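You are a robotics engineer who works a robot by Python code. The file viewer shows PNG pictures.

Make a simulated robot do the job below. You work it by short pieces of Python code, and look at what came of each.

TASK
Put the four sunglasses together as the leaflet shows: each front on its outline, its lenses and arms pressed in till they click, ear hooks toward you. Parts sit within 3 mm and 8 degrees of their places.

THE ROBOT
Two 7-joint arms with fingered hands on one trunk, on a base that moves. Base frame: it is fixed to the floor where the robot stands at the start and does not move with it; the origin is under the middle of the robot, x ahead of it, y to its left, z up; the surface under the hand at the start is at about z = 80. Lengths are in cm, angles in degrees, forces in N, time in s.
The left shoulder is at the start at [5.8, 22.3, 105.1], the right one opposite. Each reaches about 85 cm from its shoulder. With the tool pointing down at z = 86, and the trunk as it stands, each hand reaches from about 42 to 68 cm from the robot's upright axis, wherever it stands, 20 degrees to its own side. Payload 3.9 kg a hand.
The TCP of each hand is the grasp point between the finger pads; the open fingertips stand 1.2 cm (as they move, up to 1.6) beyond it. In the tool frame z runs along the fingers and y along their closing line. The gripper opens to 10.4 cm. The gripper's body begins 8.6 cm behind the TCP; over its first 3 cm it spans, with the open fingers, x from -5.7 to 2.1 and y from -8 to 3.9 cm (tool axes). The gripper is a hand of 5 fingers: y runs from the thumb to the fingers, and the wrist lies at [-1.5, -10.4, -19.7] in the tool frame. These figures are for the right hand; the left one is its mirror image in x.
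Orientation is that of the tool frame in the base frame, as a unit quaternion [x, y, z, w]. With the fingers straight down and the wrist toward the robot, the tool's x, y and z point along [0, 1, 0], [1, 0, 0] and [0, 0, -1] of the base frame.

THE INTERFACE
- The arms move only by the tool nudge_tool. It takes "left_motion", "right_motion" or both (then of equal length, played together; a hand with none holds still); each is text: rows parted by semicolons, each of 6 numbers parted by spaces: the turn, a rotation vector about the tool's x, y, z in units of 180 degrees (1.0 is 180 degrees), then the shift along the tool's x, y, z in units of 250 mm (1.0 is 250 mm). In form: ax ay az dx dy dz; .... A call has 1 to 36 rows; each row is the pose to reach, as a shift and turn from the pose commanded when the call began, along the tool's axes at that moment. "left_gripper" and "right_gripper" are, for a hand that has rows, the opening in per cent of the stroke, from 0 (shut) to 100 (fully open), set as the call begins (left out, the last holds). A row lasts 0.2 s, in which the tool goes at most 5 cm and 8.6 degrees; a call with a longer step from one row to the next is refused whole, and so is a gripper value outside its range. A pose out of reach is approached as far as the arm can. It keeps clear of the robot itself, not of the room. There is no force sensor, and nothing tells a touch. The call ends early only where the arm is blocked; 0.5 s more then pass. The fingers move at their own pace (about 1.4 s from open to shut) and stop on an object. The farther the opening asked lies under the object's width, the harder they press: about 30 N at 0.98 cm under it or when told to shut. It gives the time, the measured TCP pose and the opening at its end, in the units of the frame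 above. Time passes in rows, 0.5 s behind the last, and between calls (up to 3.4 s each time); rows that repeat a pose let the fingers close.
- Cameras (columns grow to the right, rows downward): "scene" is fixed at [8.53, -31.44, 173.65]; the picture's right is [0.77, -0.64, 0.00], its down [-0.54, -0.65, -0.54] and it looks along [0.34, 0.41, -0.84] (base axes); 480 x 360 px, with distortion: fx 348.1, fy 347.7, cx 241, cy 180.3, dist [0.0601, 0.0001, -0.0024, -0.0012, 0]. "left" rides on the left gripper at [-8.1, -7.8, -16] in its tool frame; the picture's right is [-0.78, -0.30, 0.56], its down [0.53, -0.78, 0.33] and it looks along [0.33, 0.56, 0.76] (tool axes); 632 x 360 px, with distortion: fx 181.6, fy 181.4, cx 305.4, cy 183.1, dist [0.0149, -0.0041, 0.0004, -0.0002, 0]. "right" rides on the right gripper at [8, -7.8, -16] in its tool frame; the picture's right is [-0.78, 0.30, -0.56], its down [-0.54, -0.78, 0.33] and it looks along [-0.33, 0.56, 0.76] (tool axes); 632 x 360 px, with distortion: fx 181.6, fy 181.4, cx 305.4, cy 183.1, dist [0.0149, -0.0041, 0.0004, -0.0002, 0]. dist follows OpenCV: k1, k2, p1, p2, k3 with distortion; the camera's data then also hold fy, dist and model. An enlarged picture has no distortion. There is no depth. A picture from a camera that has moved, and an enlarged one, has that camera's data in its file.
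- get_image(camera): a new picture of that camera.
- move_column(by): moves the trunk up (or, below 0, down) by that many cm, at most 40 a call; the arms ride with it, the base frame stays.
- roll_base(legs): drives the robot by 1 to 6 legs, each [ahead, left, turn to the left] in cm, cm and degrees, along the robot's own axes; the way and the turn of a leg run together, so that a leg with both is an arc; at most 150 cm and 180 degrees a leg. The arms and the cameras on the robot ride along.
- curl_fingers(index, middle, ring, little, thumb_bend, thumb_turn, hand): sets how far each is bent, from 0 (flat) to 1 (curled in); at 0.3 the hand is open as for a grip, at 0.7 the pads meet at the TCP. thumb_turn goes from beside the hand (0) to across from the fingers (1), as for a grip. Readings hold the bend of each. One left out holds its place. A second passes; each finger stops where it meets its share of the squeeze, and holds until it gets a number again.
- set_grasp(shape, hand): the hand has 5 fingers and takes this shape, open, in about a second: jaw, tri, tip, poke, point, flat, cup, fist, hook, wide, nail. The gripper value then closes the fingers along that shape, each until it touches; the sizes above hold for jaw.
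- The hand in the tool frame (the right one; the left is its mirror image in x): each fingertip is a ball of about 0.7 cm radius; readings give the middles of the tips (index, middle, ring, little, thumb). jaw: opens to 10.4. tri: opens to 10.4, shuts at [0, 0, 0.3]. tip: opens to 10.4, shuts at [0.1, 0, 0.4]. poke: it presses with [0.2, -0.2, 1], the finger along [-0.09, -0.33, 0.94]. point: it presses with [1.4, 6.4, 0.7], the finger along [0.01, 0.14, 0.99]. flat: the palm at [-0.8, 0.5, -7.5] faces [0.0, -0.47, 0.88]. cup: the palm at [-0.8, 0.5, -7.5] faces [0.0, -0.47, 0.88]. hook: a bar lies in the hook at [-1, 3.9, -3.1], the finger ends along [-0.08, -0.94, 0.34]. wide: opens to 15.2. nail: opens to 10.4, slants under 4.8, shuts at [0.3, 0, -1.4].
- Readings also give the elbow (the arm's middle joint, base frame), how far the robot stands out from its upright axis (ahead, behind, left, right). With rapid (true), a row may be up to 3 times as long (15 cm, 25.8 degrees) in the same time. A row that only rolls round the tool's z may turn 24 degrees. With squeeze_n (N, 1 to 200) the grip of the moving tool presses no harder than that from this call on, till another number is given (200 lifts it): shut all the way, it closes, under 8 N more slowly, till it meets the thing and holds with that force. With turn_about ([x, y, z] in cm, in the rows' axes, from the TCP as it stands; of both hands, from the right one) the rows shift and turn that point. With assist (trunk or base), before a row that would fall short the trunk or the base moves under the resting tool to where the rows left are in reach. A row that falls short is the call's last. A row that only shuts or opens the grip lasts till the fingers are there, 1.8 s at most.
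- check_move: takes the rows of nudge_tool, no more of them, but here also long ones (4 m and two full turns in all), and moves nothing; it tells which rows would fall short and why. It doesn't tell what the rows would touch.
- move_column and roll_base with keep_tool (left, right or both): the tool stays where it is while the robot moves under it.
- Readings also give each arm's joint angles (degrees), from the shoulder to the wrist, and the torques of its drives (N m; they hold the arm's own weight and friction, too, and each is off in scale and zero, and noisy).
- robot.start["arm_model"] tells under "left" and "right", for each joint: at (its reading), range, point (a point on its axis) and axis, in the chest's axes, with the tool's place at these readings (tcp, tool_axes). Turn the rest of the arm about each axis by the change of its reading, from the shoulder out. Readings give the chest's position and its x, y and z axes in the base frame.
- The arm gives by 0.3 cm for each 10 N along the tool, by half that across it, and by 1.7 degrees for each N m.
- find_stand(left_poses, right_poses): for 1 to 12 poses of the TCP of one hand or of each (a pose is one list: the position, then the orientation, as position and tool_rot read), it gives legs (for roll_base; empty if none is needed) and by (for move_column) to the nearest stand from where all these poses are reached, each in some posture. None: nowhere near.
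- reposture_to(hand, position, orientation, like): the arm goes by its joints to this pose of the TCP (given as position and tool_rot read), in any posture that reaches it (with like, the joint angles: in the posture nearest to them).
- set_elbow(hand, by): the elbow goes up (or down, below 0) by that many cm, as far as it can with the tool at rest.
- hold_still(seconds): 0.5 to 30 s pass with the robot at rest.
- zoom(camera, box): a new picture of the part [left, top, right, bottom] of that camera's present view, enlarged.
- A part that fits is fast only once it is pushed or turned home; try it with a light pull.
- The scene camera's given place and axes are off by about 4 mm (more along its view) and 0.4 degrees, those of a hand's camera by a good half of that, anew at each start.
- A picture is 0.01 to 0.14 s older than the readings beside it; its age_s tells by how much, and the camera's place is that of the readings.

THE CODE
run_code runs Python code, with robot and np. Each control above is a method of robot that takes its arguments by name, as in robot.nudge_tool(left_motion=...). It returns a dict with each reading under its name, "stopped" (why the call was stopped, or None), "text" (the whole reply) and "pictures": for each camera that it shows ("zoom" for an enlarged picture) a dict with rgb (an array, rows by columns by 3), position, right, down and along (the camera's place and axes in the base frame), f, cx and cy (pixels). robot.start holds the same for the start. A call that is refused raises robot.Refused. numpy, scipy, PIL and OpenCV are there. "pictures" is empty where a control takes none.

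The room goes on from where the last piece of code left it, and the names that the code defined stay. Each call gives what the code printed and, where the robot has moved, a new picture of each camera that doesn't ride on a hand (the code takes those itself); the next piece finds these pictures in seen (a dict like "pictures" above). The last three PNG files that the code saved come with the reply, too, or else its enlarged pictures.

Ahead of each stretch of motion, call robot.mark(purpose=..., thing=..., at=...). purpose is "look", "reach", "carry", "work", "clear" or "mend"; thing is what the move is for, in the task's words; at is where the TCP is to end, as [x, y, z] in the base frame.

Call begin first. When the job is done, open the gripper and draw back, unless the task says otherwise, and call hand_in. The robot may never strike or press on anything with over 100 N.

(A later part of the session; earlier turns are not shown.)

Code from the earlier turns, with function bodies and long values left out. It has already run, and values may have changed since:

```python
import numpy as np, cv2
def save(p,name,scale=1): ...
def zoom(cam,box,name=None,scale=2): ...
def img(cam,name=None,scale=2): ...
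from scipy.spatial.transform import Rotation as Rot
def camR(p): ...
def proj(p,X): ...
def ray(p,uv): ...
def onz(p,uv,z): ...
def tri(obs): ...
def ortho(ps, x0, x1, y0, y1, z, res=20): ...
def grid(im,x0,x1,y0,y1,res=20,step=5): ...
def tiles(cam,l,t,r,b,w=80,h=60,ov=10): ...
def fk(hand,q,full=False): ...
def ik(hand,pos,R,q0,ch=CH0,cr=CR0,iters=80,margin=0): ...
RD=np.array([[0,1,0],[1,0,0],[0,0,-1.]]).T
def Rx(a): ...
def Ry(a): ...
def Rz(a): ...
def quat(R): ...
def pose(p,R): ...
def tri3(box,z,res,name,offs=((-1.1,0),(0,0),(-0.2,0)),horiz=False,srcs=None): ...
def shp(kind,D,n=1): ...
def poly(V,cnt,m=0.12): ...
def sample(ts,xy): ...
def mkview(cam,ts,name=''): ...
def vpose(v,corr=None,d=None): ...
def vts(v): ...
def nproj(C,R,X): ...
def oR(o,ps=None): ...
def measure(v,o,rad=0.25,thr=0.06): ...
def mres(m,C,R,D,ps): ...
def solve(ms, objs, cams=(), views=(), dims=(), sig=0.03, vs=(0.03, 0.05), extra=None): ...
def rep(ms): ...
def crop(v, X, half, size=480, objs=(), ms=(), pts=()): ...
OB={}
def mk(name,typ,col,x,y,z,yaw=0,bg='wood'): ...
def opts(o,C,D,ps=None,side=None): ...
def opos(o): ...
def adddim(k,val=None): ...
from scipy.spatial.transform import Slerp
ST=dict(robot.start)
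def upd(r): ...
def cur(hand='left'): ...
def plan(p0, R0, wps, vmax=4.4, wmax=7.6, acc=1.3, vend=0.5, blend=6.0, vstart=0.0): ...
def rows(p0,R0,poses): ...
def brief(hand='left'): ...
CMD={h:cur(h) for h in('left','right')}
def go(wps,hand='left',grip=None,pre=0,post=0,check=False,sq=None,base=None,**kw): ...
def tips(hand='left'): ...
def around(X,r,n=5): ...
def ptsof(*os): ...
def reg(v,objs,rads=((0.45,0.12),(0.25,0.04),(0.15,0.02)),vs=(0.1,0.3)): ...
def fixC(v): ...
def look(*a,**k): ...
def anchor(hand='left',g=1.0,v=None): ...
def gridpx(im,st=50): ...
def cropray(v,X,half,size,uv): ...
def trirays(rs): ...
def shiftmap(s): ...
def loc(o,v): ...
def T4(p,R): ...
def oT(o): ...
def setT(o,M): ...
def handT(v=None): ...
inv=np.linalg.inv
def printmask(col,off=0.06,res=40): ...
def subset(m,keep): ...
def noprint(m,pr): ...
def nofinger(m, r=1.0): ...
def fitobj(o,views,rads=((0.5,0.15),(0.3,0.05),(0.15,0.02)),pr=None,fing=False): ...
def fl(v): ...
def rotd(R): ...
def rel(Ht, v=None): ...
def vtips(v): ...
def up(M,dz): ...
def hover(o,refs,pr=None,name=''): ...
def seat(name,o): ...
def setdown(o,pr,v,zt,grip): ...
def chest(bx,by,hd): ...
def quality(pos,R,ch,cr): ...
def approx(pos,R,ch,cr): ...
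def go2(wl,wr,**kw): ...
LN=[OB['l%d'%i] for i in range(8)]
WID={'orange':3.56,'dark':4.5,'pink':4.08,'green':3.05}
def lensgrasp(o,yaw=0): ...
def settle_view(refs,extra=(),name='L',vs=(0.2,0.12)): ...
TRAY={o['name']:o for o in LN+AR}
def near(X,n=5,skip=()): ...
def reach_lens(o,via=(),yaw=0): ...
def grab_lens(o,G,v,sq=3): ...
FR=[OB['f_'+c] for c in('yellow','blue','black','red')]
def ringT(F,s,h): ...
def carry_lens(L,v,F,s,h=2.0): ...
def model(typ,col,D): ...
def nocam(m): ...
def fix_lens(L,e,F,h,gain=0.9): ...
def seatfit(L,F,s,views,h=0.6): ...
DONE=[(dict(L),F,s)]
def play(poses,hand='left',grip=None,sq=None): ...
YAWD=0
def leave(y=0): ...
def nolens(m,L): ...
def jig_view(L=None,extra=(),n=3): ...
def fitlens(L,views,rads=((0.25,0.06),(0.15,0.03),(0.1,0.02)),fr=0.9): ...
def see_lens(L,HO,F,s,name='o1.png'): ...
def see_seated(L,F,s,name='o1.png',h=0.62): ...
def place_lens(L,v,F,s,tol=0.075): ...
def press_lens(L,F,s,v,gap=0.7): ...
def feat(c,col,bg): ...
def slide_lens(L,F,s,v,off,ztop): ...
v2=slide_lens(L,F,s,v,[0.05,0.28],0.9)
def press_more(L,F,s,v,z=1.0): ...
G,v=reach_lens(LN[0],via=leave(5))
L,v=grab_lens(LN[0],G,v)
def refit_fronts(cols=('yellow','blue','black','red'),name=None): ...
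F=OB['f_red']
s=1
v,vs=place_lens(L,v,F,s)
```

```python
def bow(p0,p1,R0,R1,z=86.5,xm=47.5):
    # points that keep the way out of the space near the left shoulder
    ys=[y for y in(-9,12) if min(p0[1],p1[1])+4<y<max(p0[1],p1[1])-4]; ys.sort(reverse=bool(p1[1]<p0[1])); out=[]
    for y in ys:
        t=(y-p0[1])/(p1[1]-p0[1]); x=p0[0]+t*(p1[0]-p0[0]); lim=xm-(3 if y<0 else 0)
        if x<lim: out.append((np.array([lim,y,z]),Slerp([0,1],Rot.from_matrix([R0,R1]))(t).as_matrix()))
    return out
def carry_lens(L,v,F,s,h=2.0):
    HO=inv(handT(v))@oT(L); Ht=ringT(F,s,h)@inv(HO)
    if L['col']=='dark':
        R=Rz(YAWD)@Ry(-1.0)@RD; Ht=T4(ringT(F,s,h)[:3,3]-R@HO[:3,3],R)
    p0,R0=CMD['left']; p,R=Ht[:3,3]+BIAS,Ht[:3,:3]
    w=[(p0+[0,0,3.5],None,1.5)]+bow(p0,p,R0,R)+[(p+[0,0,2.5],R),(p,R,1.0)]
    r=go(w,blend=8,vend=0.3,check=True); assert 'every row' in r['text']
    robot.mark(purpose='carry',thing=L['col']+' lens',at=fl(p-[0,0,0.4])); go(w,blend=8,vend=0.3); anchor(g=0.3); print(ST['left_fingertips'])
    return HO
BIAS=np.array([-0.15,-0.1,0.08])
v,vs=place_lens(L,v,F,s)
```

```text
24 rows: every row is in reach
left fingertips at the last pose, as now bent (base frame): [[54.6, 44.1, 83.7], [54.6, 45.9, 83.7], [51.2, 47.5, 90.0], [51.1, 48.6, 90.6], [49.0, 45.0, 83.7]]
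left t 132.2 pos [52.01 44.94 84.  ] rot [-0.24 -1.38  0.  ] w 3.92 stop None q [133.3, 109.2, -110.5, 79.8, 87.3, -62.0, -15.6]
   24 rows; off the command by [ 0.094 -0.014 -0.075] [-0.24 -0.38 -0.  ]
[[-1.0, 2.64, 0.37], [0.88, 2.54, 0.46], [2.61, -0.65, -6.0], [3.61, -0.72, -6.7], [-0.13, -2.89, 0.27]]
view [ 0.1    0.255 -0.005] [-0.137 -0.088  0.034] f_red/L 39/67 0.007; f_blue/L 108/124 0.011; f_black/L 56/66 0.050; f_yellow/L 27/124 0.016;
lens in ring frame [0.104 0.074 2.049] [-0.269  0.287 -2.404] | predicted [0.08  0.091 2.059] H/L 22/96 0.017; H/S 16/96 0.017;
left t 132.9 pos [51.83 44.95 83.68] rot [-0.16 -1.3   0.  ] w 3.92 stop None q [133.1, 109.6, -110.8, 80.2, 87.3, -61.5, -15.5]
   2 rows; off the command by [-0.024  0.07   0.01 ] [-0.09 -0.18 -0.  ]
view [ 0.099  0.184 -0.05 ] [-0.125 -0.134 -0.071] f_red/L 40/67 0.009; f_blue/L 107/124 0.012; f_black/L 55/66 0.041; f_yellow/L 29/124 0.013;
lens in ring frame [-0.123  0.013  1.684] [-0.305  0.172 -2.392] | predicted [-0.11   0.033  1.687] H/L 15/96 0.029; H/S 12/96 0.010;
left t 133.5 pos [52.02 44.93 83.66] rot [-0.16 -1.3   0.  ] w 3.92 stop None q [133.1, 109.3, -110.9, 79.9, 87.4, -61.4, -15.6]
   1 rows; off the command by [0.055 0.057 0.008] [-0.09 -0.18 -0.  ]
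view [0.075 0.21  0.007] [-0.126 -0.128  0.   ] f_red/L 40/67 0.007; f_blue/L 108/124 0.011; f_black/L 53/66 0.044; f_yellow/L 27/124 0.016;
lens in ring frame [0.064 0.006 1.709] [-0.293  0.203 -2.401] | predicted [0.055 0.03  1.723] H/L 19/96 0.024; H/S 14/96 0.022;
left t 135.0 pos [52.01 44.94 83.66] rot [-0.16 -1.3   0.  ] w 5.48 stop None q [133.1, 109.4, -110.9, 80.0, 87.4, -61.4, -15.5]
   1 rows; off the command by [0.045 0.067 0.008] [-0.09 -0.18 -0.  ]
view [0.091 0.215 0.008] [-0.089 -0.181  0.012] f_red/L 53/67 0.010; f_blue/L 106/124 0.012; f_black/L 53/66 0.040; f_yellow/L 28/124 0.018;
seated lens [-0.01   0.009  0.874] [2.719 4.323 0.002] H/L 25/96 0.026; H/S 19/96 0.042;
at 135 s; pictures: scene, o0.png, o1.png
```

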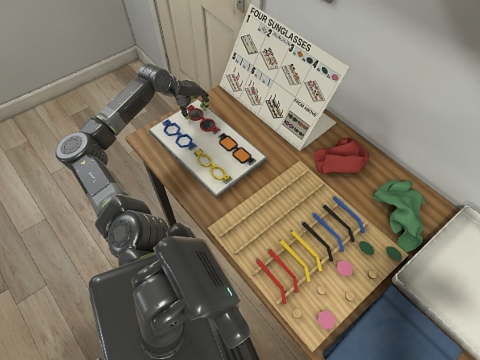

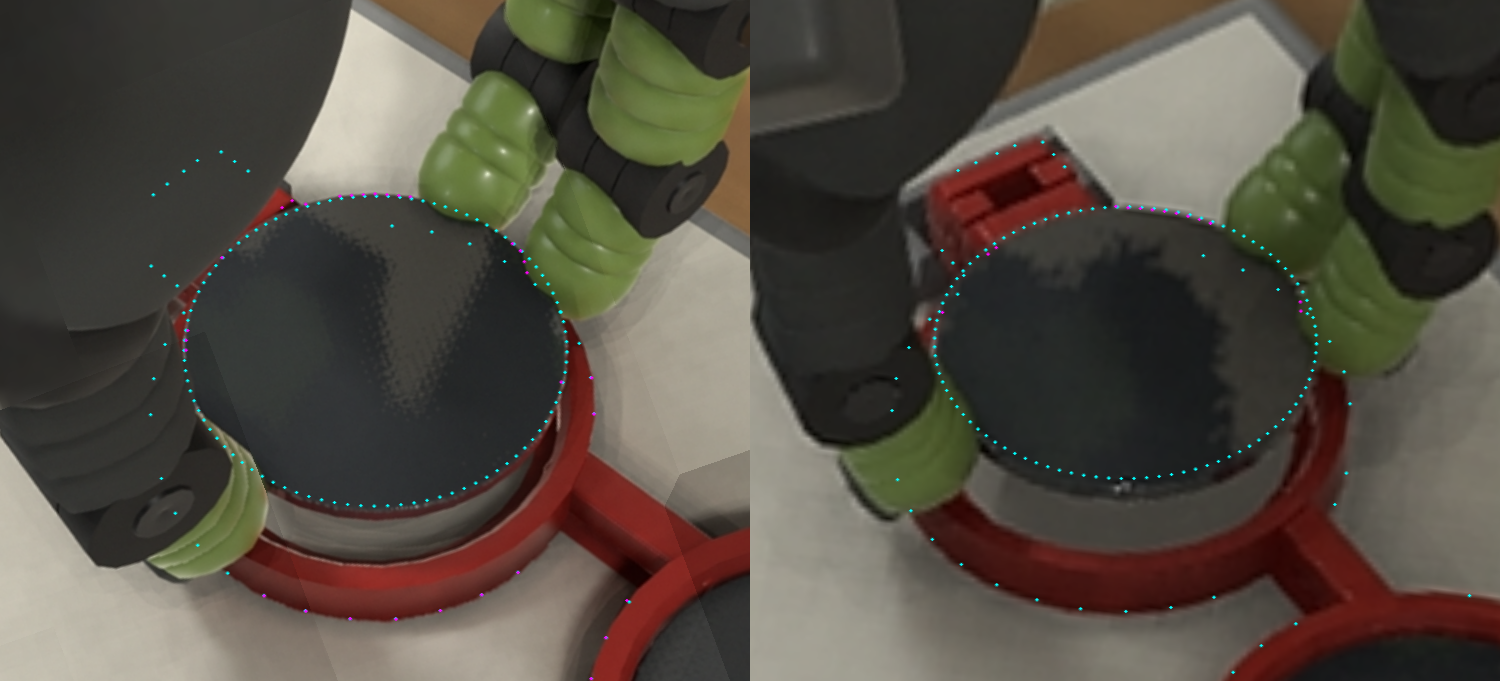

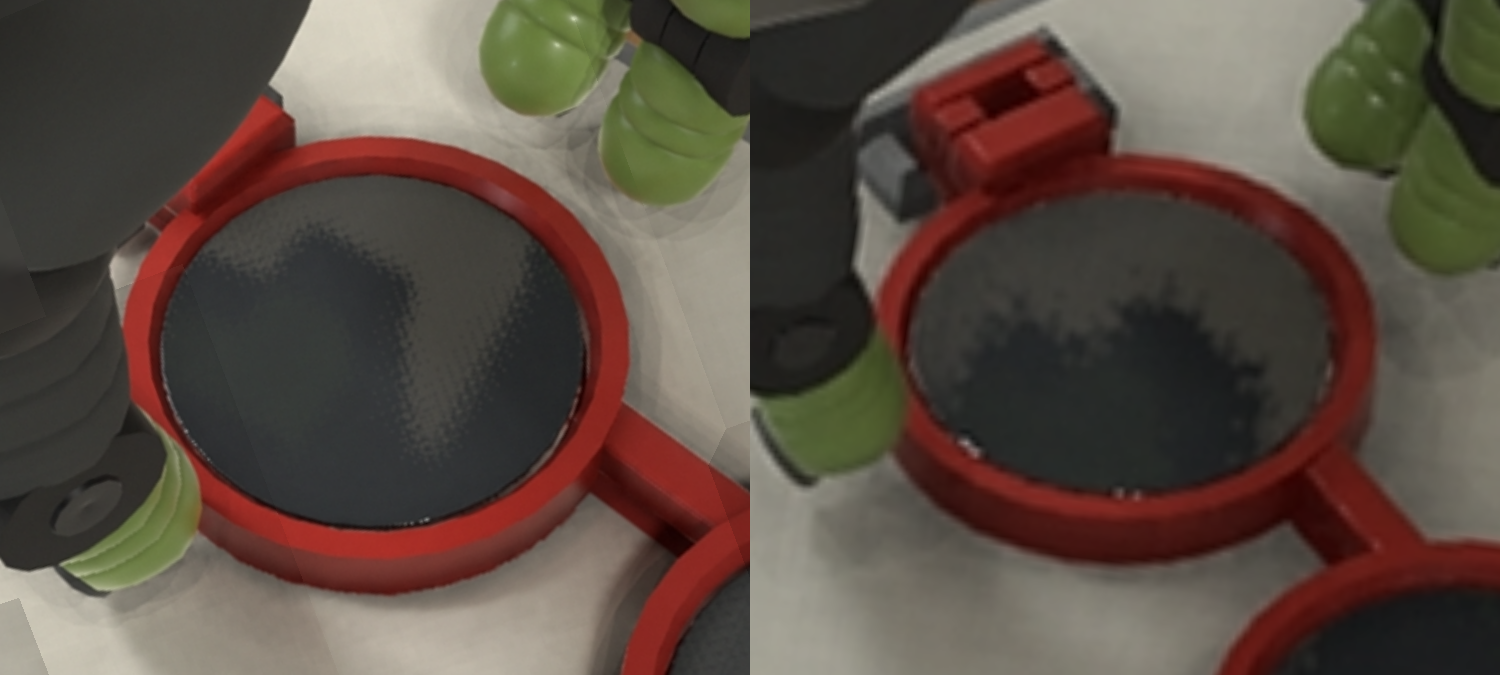

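```python
def soft(e,db=0.07): return np.sign(e)*np.maximum(np.abs(e)-db,0.35*np.abs(e))
def fix_lens(L,e,F,h,gain=1.0):
    d=oR(F)@np.r_[-soft(e[0,3]),-0.85*e[1,3],h-e[2,3]]; yaw=0 if L['col']=='dark' else -rotd(e[:3,:3])[2]
    p0,R0=CMD['left']; go([(p0+d,Rz(yaw)@R0,0.3)],vend=0.2)
v2=press_lens(L,F,s,v); DONE.append((dict(L),F,s,vs))
```

```text
left t 136.9 pos [51.91 44.85 83.31] rot [-0.08 -1.54  0.  ] w 0.91 stop None q [132.6, 109.4, -111.4, 79.9, 87.9, -60.4, -15.7]
   7 rows; off the command by [0.009 0.043 0.499] [-0.01 -0.43  0.  ] torques [0.72, -10.11, 4.35, 0.1, -0.06, 0.3, -0.09]
view [0.082 0.155 0.119] [-0.105 -0.083 -0.023] f_red/L 41/67 0.009; f_blue/L 106/124 0.010; f_black/L 52/66 0.041; f_yellow/L 26/124 0.015;
hand over board [-0.03  -0.059  1.621]
at 137 s; pictures: scene, o2.png
```

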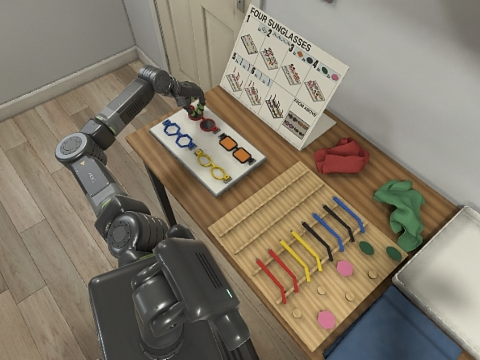

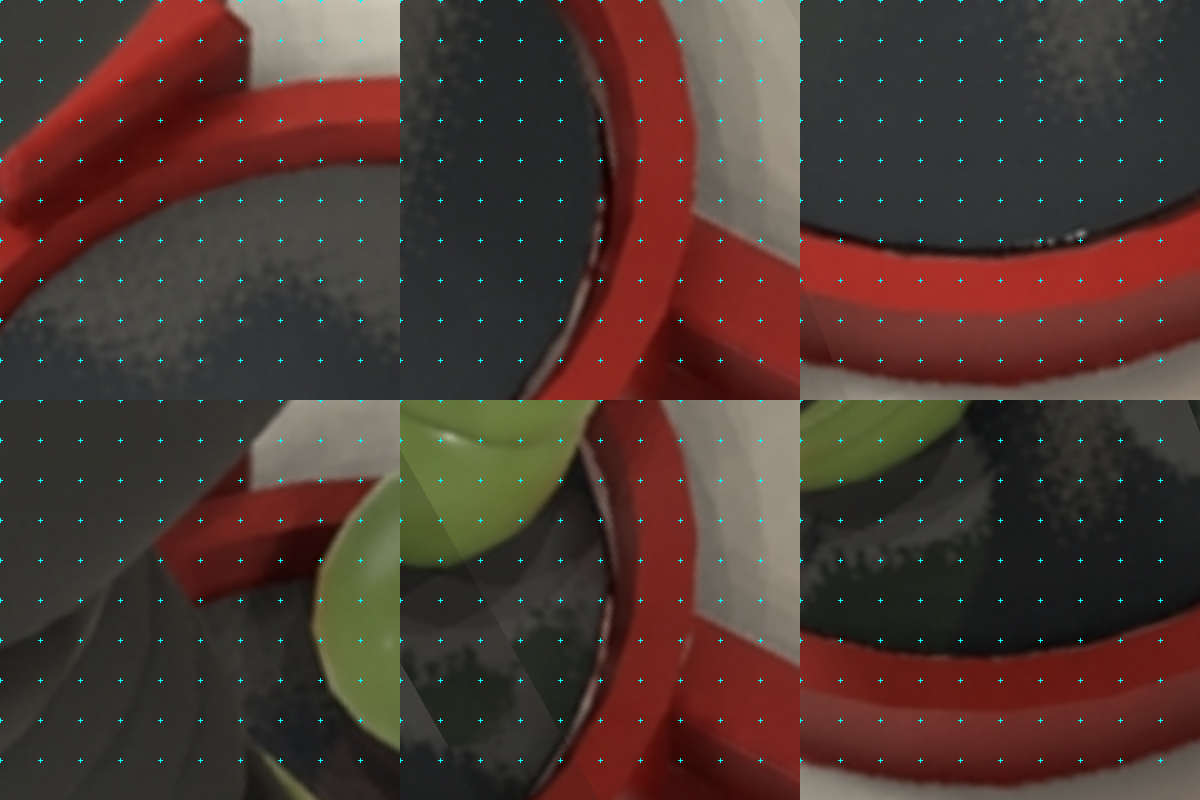

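```python
def leave(o):
    p0,R0=CMD['left']; return [(p0+[0,0,4],None,2.0)]+bow(p0,opos(o),R0,RD,z=87)
def grab_lens(o,G,v,sq=3):
    p,R=rel(G,v); p0=CMD['left'][0]; d=p-p0; d[:2]=soft(d[:2]); go([(p0+d,R,0.6)],vend=0.25)
    refs=near(opos(o),7,skip=[o['name']])
    v=settle_view([o]+refs); e=handT(v)[:3,3]-G[:3,3]; print('hand-G',e)
    if abs(e[2])>0.12 or abs(e[1])>0.25:
        go([(CMD['left'][0]-soft(e,0.04),CMD['left'][1],0.3)],vend=0.2); v=settle_view([o]+refs); print('hand-G',handT(v)[:3,3]-G[:3,3])
    v0=v
    go([],grip=0,sq=sq,post=2); print(ST['left_fingertips'])
    v=look('left',np.vstack([ptsof(o),around(tips()[0],1),around(tips()[4],1)]),'L'); v.update(C=v0['C'],R=v0['R'],d=v0['d'])   # the arm stood still
    L=dict(name='H',typ='lens',col=o['col'],p=np.r_[opos(o),0,0,o['p'][5]],free=[0,1] if o['col']=='dark' else [0,1,5],bg='wood')
    m=fitobj(L,[v],((0.35,0.1),(0.2,0.04),(0.12,0.02)),fing=True); print('lens moved',L['p'][:3]-opos(o),L['p'][5],rep(m)); print('tips on lens',(vtips(v)-opos(L))@oR(L))
    save(crop(v,G[:3,3],(5,4),800,[L],m,pts=vtips(v)),'o0.png'); return L,v
G,v=reach_lens(LN[7],via=leave(LN[7]))
L,v=grab_lens(LN[7],G,v)
```

```text
24 rows: every row is in reach
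left fingertips at the last pose, as now bent (base frame): [[64.6, -32.7, 83.4], [64.7, -30.9, 83.4], [62.8, -29.2, 89.3], [62.7, -28.1, 90.0], [62.4, -31.7, 83.6]]
left t 142.4 pos [ 63.58 -31.87  83.98] rot [ 0.08 -1.22 -0.32] w 4.4 stop None q [109.9, 5.3, -109.1, 69.3, 66.7, -70.4, 86.1]
   24 rows; off the command by [-0.046 -0.064  0.202] [ 0.08 -0.22  0.05]
view [ 0.022 -0.2   -0.156] [-0.105 -0.031 -0.118] l7/L 92/96 0.006; l6/L 21/96 0.005; a7/L 19/61 0.034; a6/L 54/61 0.012; a5/L 43/61 0.010;
hand-G [ 0.005 -0.283  1.652]
left t 144.2 pos [ 63.48 -31.54  82.23] rot [-0.16 -0.81 -0.32] w 4.39 stop None q [108.2, 5.9, -109.4, 70.0, 65.3, -69.4, 87.2]
   3 rows; off the command by [-0.13   0.072  0.043] [-0.05  0.06 -0.1 ]
view [ 0.033 -0.222 -0.097] [-0.101 -0.011 -0.099] l7/L 96/96 0.008; l6/L 37/96 0.005; a7/L 11/61 0.033; a6/L 37/61 0.017; a5/L 36/61 0.008;
hand-G [-0.083  0.029 -0.037]
left t 145.8 pos [ 63.49 -31.53  82.22] rot [-0.16 -0.81 -0.32] w 2.71 stop None q [108.2, 5.9, -109.4, 70.0, 65.3, -69.4, 87.2]
   2 rows; off the command by [-0.12   0.082  0.033] [-0.05  0.06 -0.1 ]
[[-0.79, 1.88, 0.44], [0.88, 1.86, 0.33], [2.53, -0.6, -5.86], [3.71, -0.81, -6.53], [0.04, -2.19, 0.3]]
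lens moved [-0.114  0.015  0.   ] -0.07049352913390836 H/L 64/96 0.010;
tips on lens [[ 1.911 -0.79  -0.238]
 [ 1.902  0.88  -0.132]
 [-2.154  0.07  -0.159]]
at 146 s; pictures: scene, o1.png, o0.png
```

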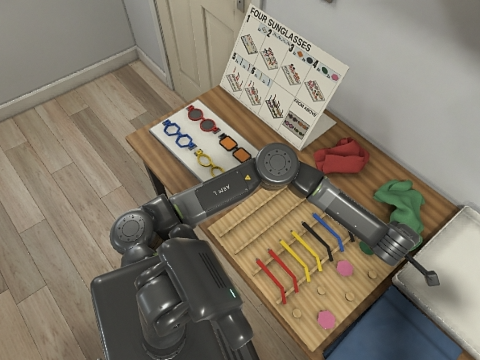

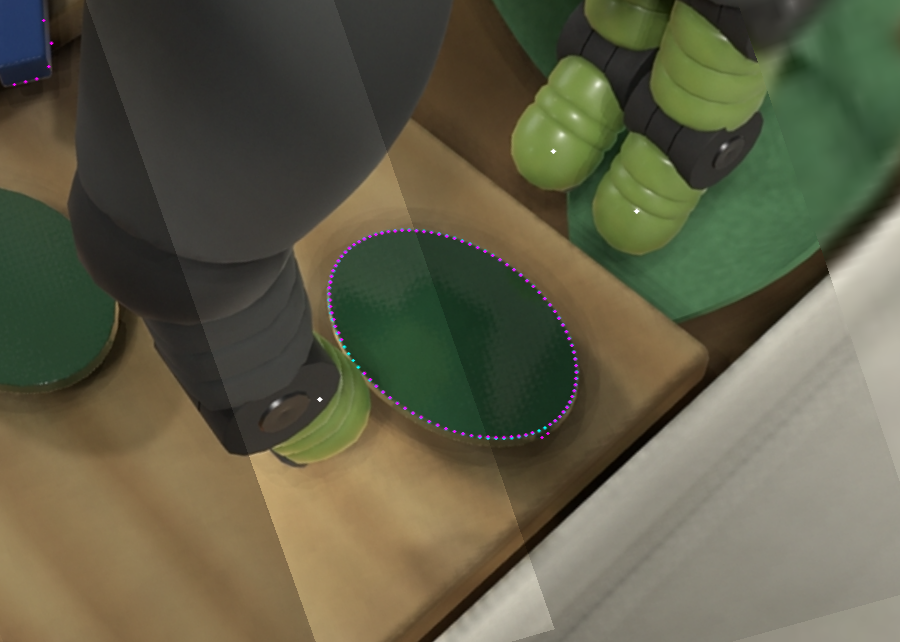

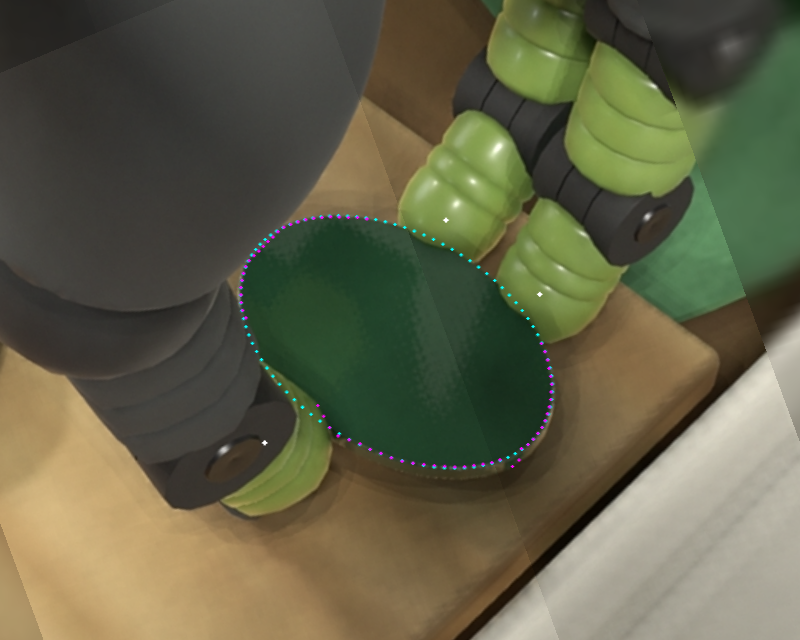

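```python
del TRAY['l7']; F=OB['f_yellow']; s=-1
v,vs=place_lens(L,v,F,s)
```

```text
20 rows: every row is in reach
left fingertips at the last pose, as now bent (base frame): [[44.5, 19.5, 83.6], [44.4, 21.2, 83.6], [41.7, 22.7, 89.9], [41.5, 23.9, 90.5], [40.4, 20.1, 83.7]]
left t 151.0 pos [42.68 20.15 84.04] rot [-0.08 -0.73  2.59] w 2.65 stop None q [130.6, 120.4, -113.3, 138.5, 60.1, -73.7, 38.0]
   20 rows; off the command by [ 0.08   0.04  -0.039] [0.02 0.11 0.01]
[[-0.79, 1.88, 0.44], [0.88, 1.86, 0.33], [2.43, -0.69, -6.0], [3.73, -0.67, -6.6], [0.04, -2.19, 0.3]]
view [-0.046  0.072 -0.026] [-0.144 -0.008 -0.068] f_yellow/L 32/124 0.008; f_black/L 20/66 0.014; f_blue/L 14/124 0.038;
lens in ring frame [-0.098  0.004  2.057] [ 0.017  0.145 -1.355] | predicted [-0.073 -0.004  2.051] H/L 36/96 0.012; H/S 8/96 0.022;
left t 152.0 pos [42.6  20.11 83.68] rot [-0.16 -0.65  3.97] w 2.48 stop None q [130.4, 120.2, -114.1, 138.8, 58.6, -73.7, 40.1]
   3 rows; off the command by [-0.059 -0.011  0.044] [-0.08  0.16  0.03]
view [ 0.077  0.091 -0.043] [-0.092  0.02   0.051] f_yellow/L 31/124 0.008; f_black/L 21/66 0.018;
lens in ring frame [-0.083  0.034  1.675] [-0.031  0.164 -1.64 ] | predicted [-0.045 -0.018  1.673] H/L 20/96 0.007; H/S 6/96 0.023;
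left t 153.5 pos [42.76 20.17 83.65] rot [-0.16 -0.65  5.59] w 2.52 stop None q [131.6, 120.2, -115.4, 139.0, 57.2, -74.7, 41.9]
   4 rows; off the command by [0.071 0.077 0.062] [-0.09  0.16  0.01]
view [ 0.011  0.037 -0.067] [-0.036  0.012  0.027] f_yellow/L 28/124 0.006; f_black/L 19/66 0.012;
lens in ring frame [-0.007 -0.018  1.619] [-0.016  0.005  1.021] | predicted [ 0.033 -0.01   1.613] H/L 35/96 0.016; H/S 7/96 0.043;
left t 155.0 pos [42.76 20.18 83.63] rot [-0.16 -0.65  5.59] w 4.1 stop None q [131.6, 120.2, -115.4, 139.0, 57.2, -74.7, 41.9]
   1 rows; off the command by [0.071 0.087 0.042] [-0.09  0.16  0.01]
view [ 0.012  0.077 -0.093] [-0.056  0.022  0.086] f_yellow/L 30/124 0.018; f_black/L 23/66 0.029;
seated lens [-0.002 -0.005  0.651] [-1.336  2.842  0.001] H/L 57/96 0.005; H/S 14/96 0.019;
at 155 s; pictures: scene, o0.png, o1.png
```

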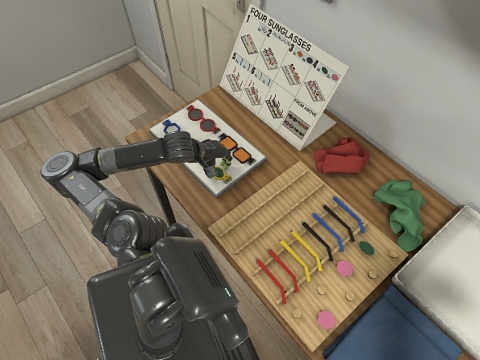

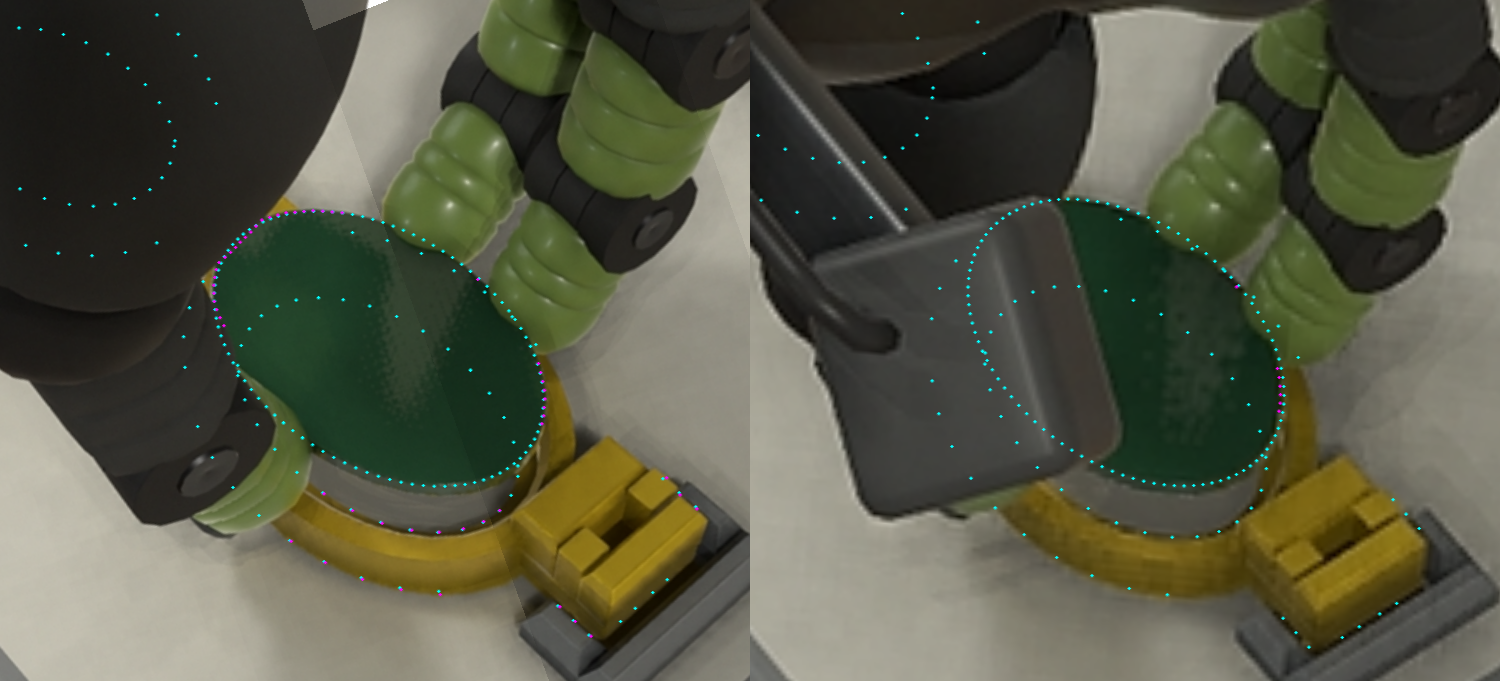

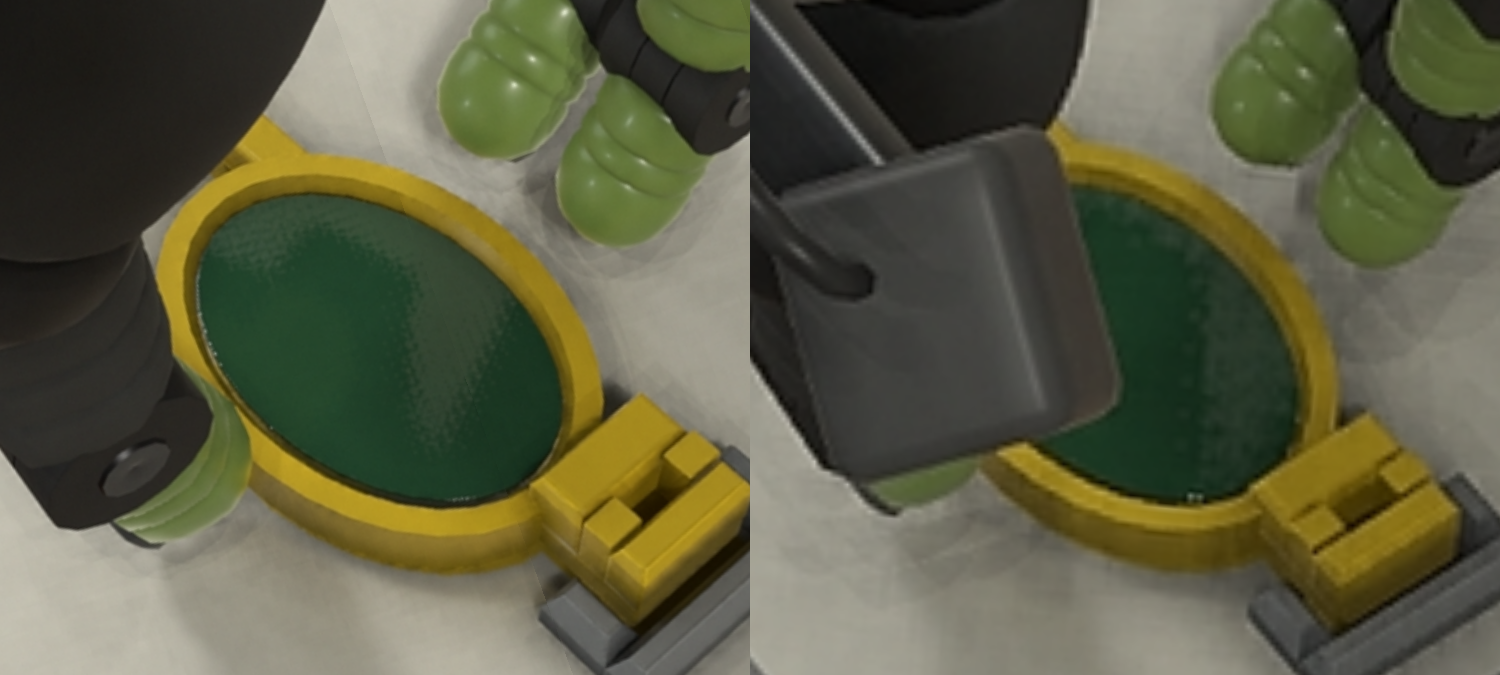

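```python
OB['f_yellow']['typ']='front2'
v2=press_lens(L,F,s,v,gap=0.15); DONE.append((dict(L),F,s,vs)); print(ST['left_fingertips'])
```

```text
left t 156.9 pos [42.28 20.02 83.76] rot [-0.16 -0.65  5.43] w 0.0 stop None q [130.8, 120.2, -115.0, 139.3, 57.3, -74.5, 42.1]
   7 rows; off the command by [-0.34  -0.016  0.914] [-0.09  0.16 -0.15] torques [-1.84, -6.48, 0.59, -1.35, -0.08, 0.04, -0.07]
view [0.014 0.059 0.014] [-0.065  0.032  0.108] f_yellow/L 24/60 0.040; f_black/L 26/66 0.030; f_blue/L 3/124 0.088;
hand over board [-0.404 -0.121  1.98 ]
[[-0.85, 0.53, 0.37], [0.87, 0.29, 0.43], [2.34, -0.7, -5.64], [3.56, -0.79, -6.23], [0.16, -1.01, 0.4]]
at 157 s; pictures: scene, o2.png
```

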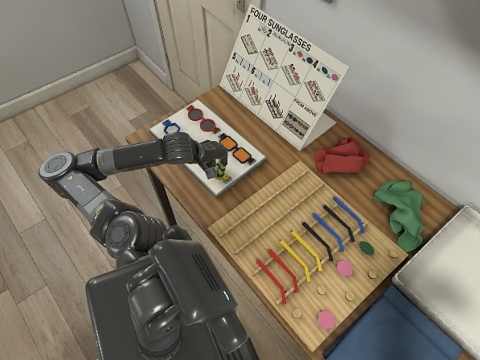

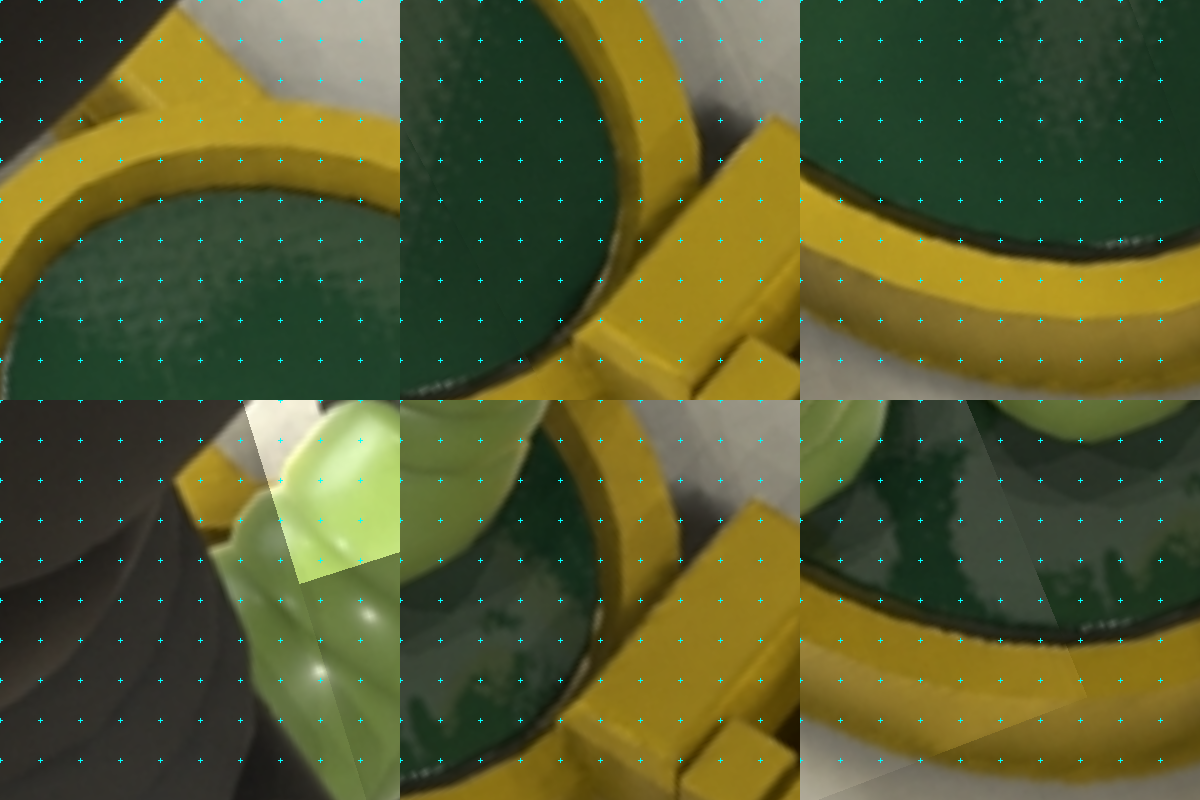

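```python
robot.mark(purpose='mend',thing='green lens',at=fl(ringT(F,s,1.65)[:3,3]))
p0,R0=CMD['left']
play([(p0+[0.05,0,0.6],R0),(p0+[0.15,0.05,1.2],R0),(p0+[0.25,0.1,1.45],R0)]); print(ST['left_fingertips'],ST['chest position'])
vs=refit_fronts(('yellow',))
v3=jig_view(L,n=4); c=ringT(F,s,0)[:3,3]; print('hand',handT(v3)[:3,3]-c); print((vtips(v3)-c)@oR(F))
save(np.hstack([crop(a,c+[0,0,0.62],(4.0,3.6),750,[F],pts=vtips(v3)) for a in(v3,vs)]),'o1.png')
```

```text
left t 157.9 pos [42.83 20.02 84.18] rot [-0.16 -0.65  5.51] w 0.0 stop None q [130.8, 119.3, -113.8, 138.9, 58.3, -75.1, 42.2]
   3 rows; off the command by [-0.04  -0.116 -0.116] [-0.09  0.16 -0.07] torques [1.92, -8.26, 7.38, 0.6, -0.42, 0.71, 0.02]
[[-0.79, 0.57, 0.43], [0.87, 0.29, 0.43], [2.5, -0.63, -6.17], [3.58, -0.74, -6.59], [-0.02, -0.4, 0.34]] [1.95, -15.48, 105.68]
f_yellow [ 0.028 -0.027  0.   ] -0.32 f_yellow/Sa 26/60 0.006;
view [ 0.042  0.228 -0.014] [-0.055  0.038  0.102] f_yellow/L 33/60 0.016; f_black/L 25/66 0.033; f_blue/L 6/124 0.019;
hand [0.171 0.052 2.374]
[[ 0.784 -0.722  1.954]
 [ 0.428  0.923  1.943]
 [-0.221  0.003  2.029]]
at 158 s; pictures: scene, o1.png
```

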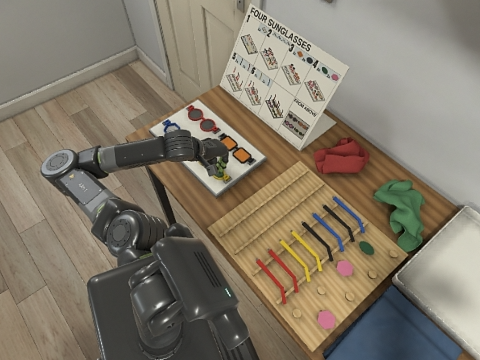

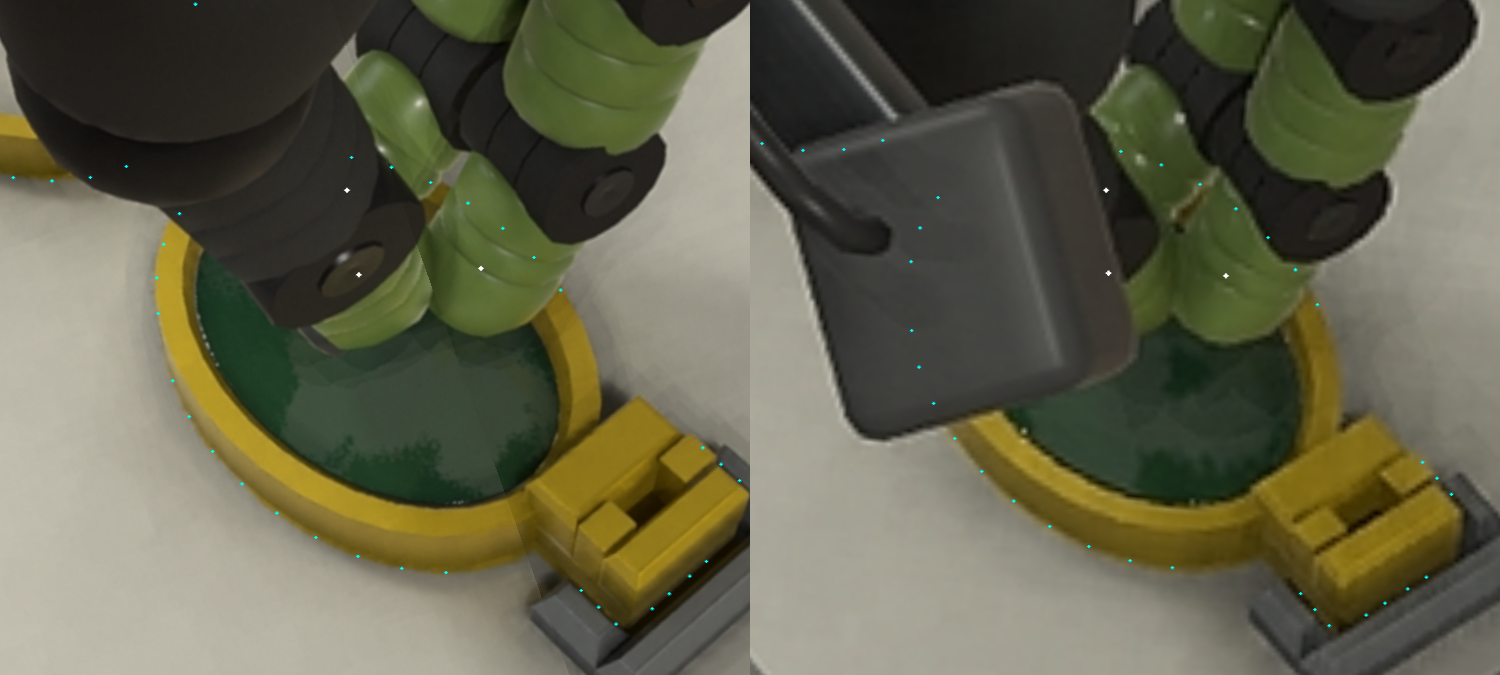

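```python
robot.mark(purpose='work',thing='green lens',at=fl(c+[0,0,1.65]))
p0,R0=CMD['left']; d=c-handT(v3)[:3,3]
play([(p0+[-0.1,0,-0.35],R0),(p0+[-0.1,0,-0.7],R0),(p0+[-0.1,0,d[2]+1.35],R0),(p0+[-0.1,0,d[2]+1.0],R0)])
v2=jig_view(L,n=4); print('hand over board',handT(v2)[:3,3]-c)
def cmp_lens(L,F,s,views):
    c=ringT(F,s,0)[:3,3]; b=WID[L['col']]/2; k=0.8 if L['col']=='orange' else 0.62; Xs=[c+oR(F)@np.array(x) for x in ([b*0.3,2.1,0.6],[b*k*0.7,-2.0,0.6],[-b*k,-2.3*k,0.6])]
    save(np.vstack([np.hstack([gridpx(crop(a,X,1.0,400),40) for X in Xs]) for a in views]),'o2.png')
cmp_lens(L,F,s,[v,v2])
```

```text
left t 158.9 pos [42.64 20.16 83.45] rot [-0.08 -1.05  5.43] w 0.0 stop None q [130.1, 119.9, -114.1, 138.9, 57.4, -73.8, 42.2]
   4 rows; off the command by [-0.13   0.024  0.528] [ 0.01 -0.24 -0.15] torques [-0.72, -7.09, 3.62, 0.28, 0.04, 0.25, -0.01]
view [ 0.154  0.162 -0.091] [-0.072  0.019  0.162] f_yellow/L 31/60 0.019; f_black/L 25/66 0.030;
hand over board [0.097 0.115 1.562]
at 159 s; pictures: scene, o2.png
```

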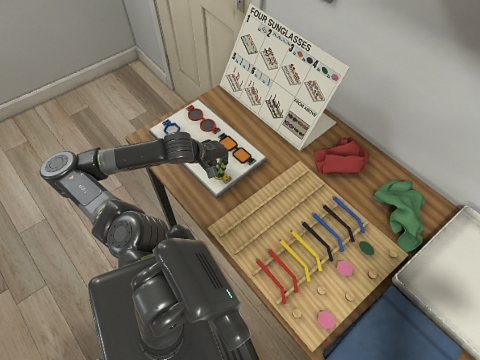

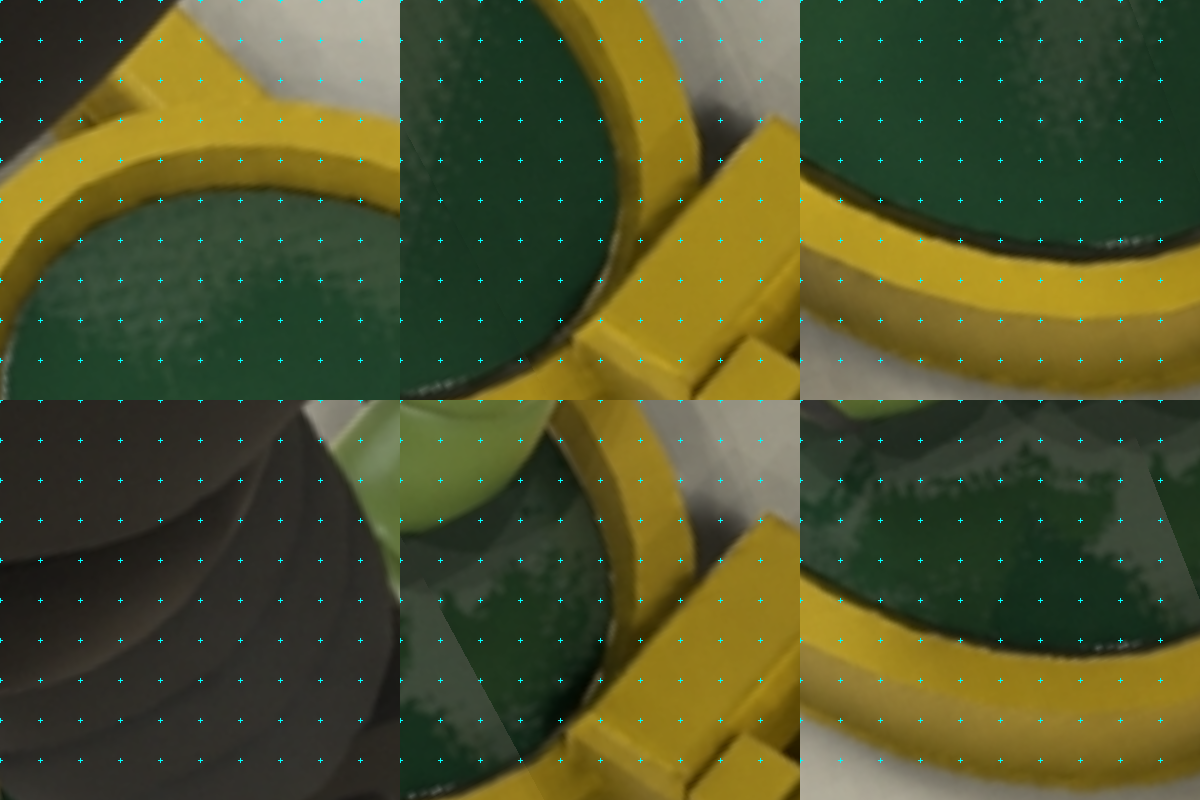

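```python
G,v=reach_lens(LN[6],via=leave(LN[6]))
L,v=grab_lens(LN[6],G,v)
vs=refit_fronts(('yellow','blue'),'o2.png')
```

```text
18 rows: every row is in reach
left fingertips at the last pose, as now bent (base frame): [[59.5, -26.8, 83.4], [59.3, -25.1, 83.4], [58.3, -23.5, 89.8], [58.2, -22.4, 90.3], [58.6, -26.0, 83.5]]
left t 163.0 pos [ 59.16 -26.37  83.63] rot [-0.16 -0.81 -0.16] w 4.26 stop None q [113.5, 16.4, -110.7, 90.8, 63.6, -73.4, 96.3]
   18 rows; off the command by [ 0.042 -0.305 -0.148] [-0.16  0.19 -0.01]
view [ 0.013 -0.066 -0.027] [-0.035  0.042 -0.035] l6/L 96/96 0.010; l4/L 90/90 0.009; a6/L 11/61 0.062; a5/L 41/61 0.031; a7/L 3/61 0.013; a4/L 46/61 0.052;
hand-G [ 0.07  -0.364  1.436]
left t 164.7 pos [ 58.96 -25.73  82.35] rot [ 0.24 -1.22  0.  ] w 4.26 stop None q [112.2, 16.9, -111.5, 91.9, 61.6, -73.2, 97.7]
   3 rows; off the command by [-0.146  0.132  0.052] [ 0.04 -0.14  0.09]
view [-0.011 -0.119 -0.184] [-0.137  0.007  0.003] l6/L 96/96 0.009; l4/L 90/90 0.010; a6/L 3/61 0.077; a5/L 42/61 0.033; a7/L 6/61 0.028; a4/L 44/61 0.086;
hand-G [-0.128  0.196 -0.001]
left t 166.2 pos [ 58.95 -25.74  82.36] rot [ 0.24 -1.22  0.  ] w 2.37 stop None q [112.2, 16.8, -111.5, 91.9, 61.7, -73.2, 97.6]
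   2 rows; off the command by [-0.156  0.122  0.062] [ 0.04 -0.14  0.09]
[[-0.88, 1.76, 0.39], [0.8, 1.86, 0.39], [2.5, -0.68, -5.93], [3.6, -0.75, -6.51], [-0.02, -2.26, 0.29]]
lens moved [-0.251  0.033  0.   ] -2.674918606825971 H/L 65/96 0.008;
tips on lens [[ 1.918 -0.635 -0.15 ]
 [ 1.947  1.048 -0.141]
 [-2.136  0.055 -0.126]]
f_yellow [0.05  0.022 0.   ] -0.4 f_yellow/Sa 20/60 0.008;
f_blue [ 0.006 -0.001  0.   ] 0.06 f_blue/Sa 124/124 0.017;
at 166 s; pictures: scene, o1.png, o0.png, o2.png
```

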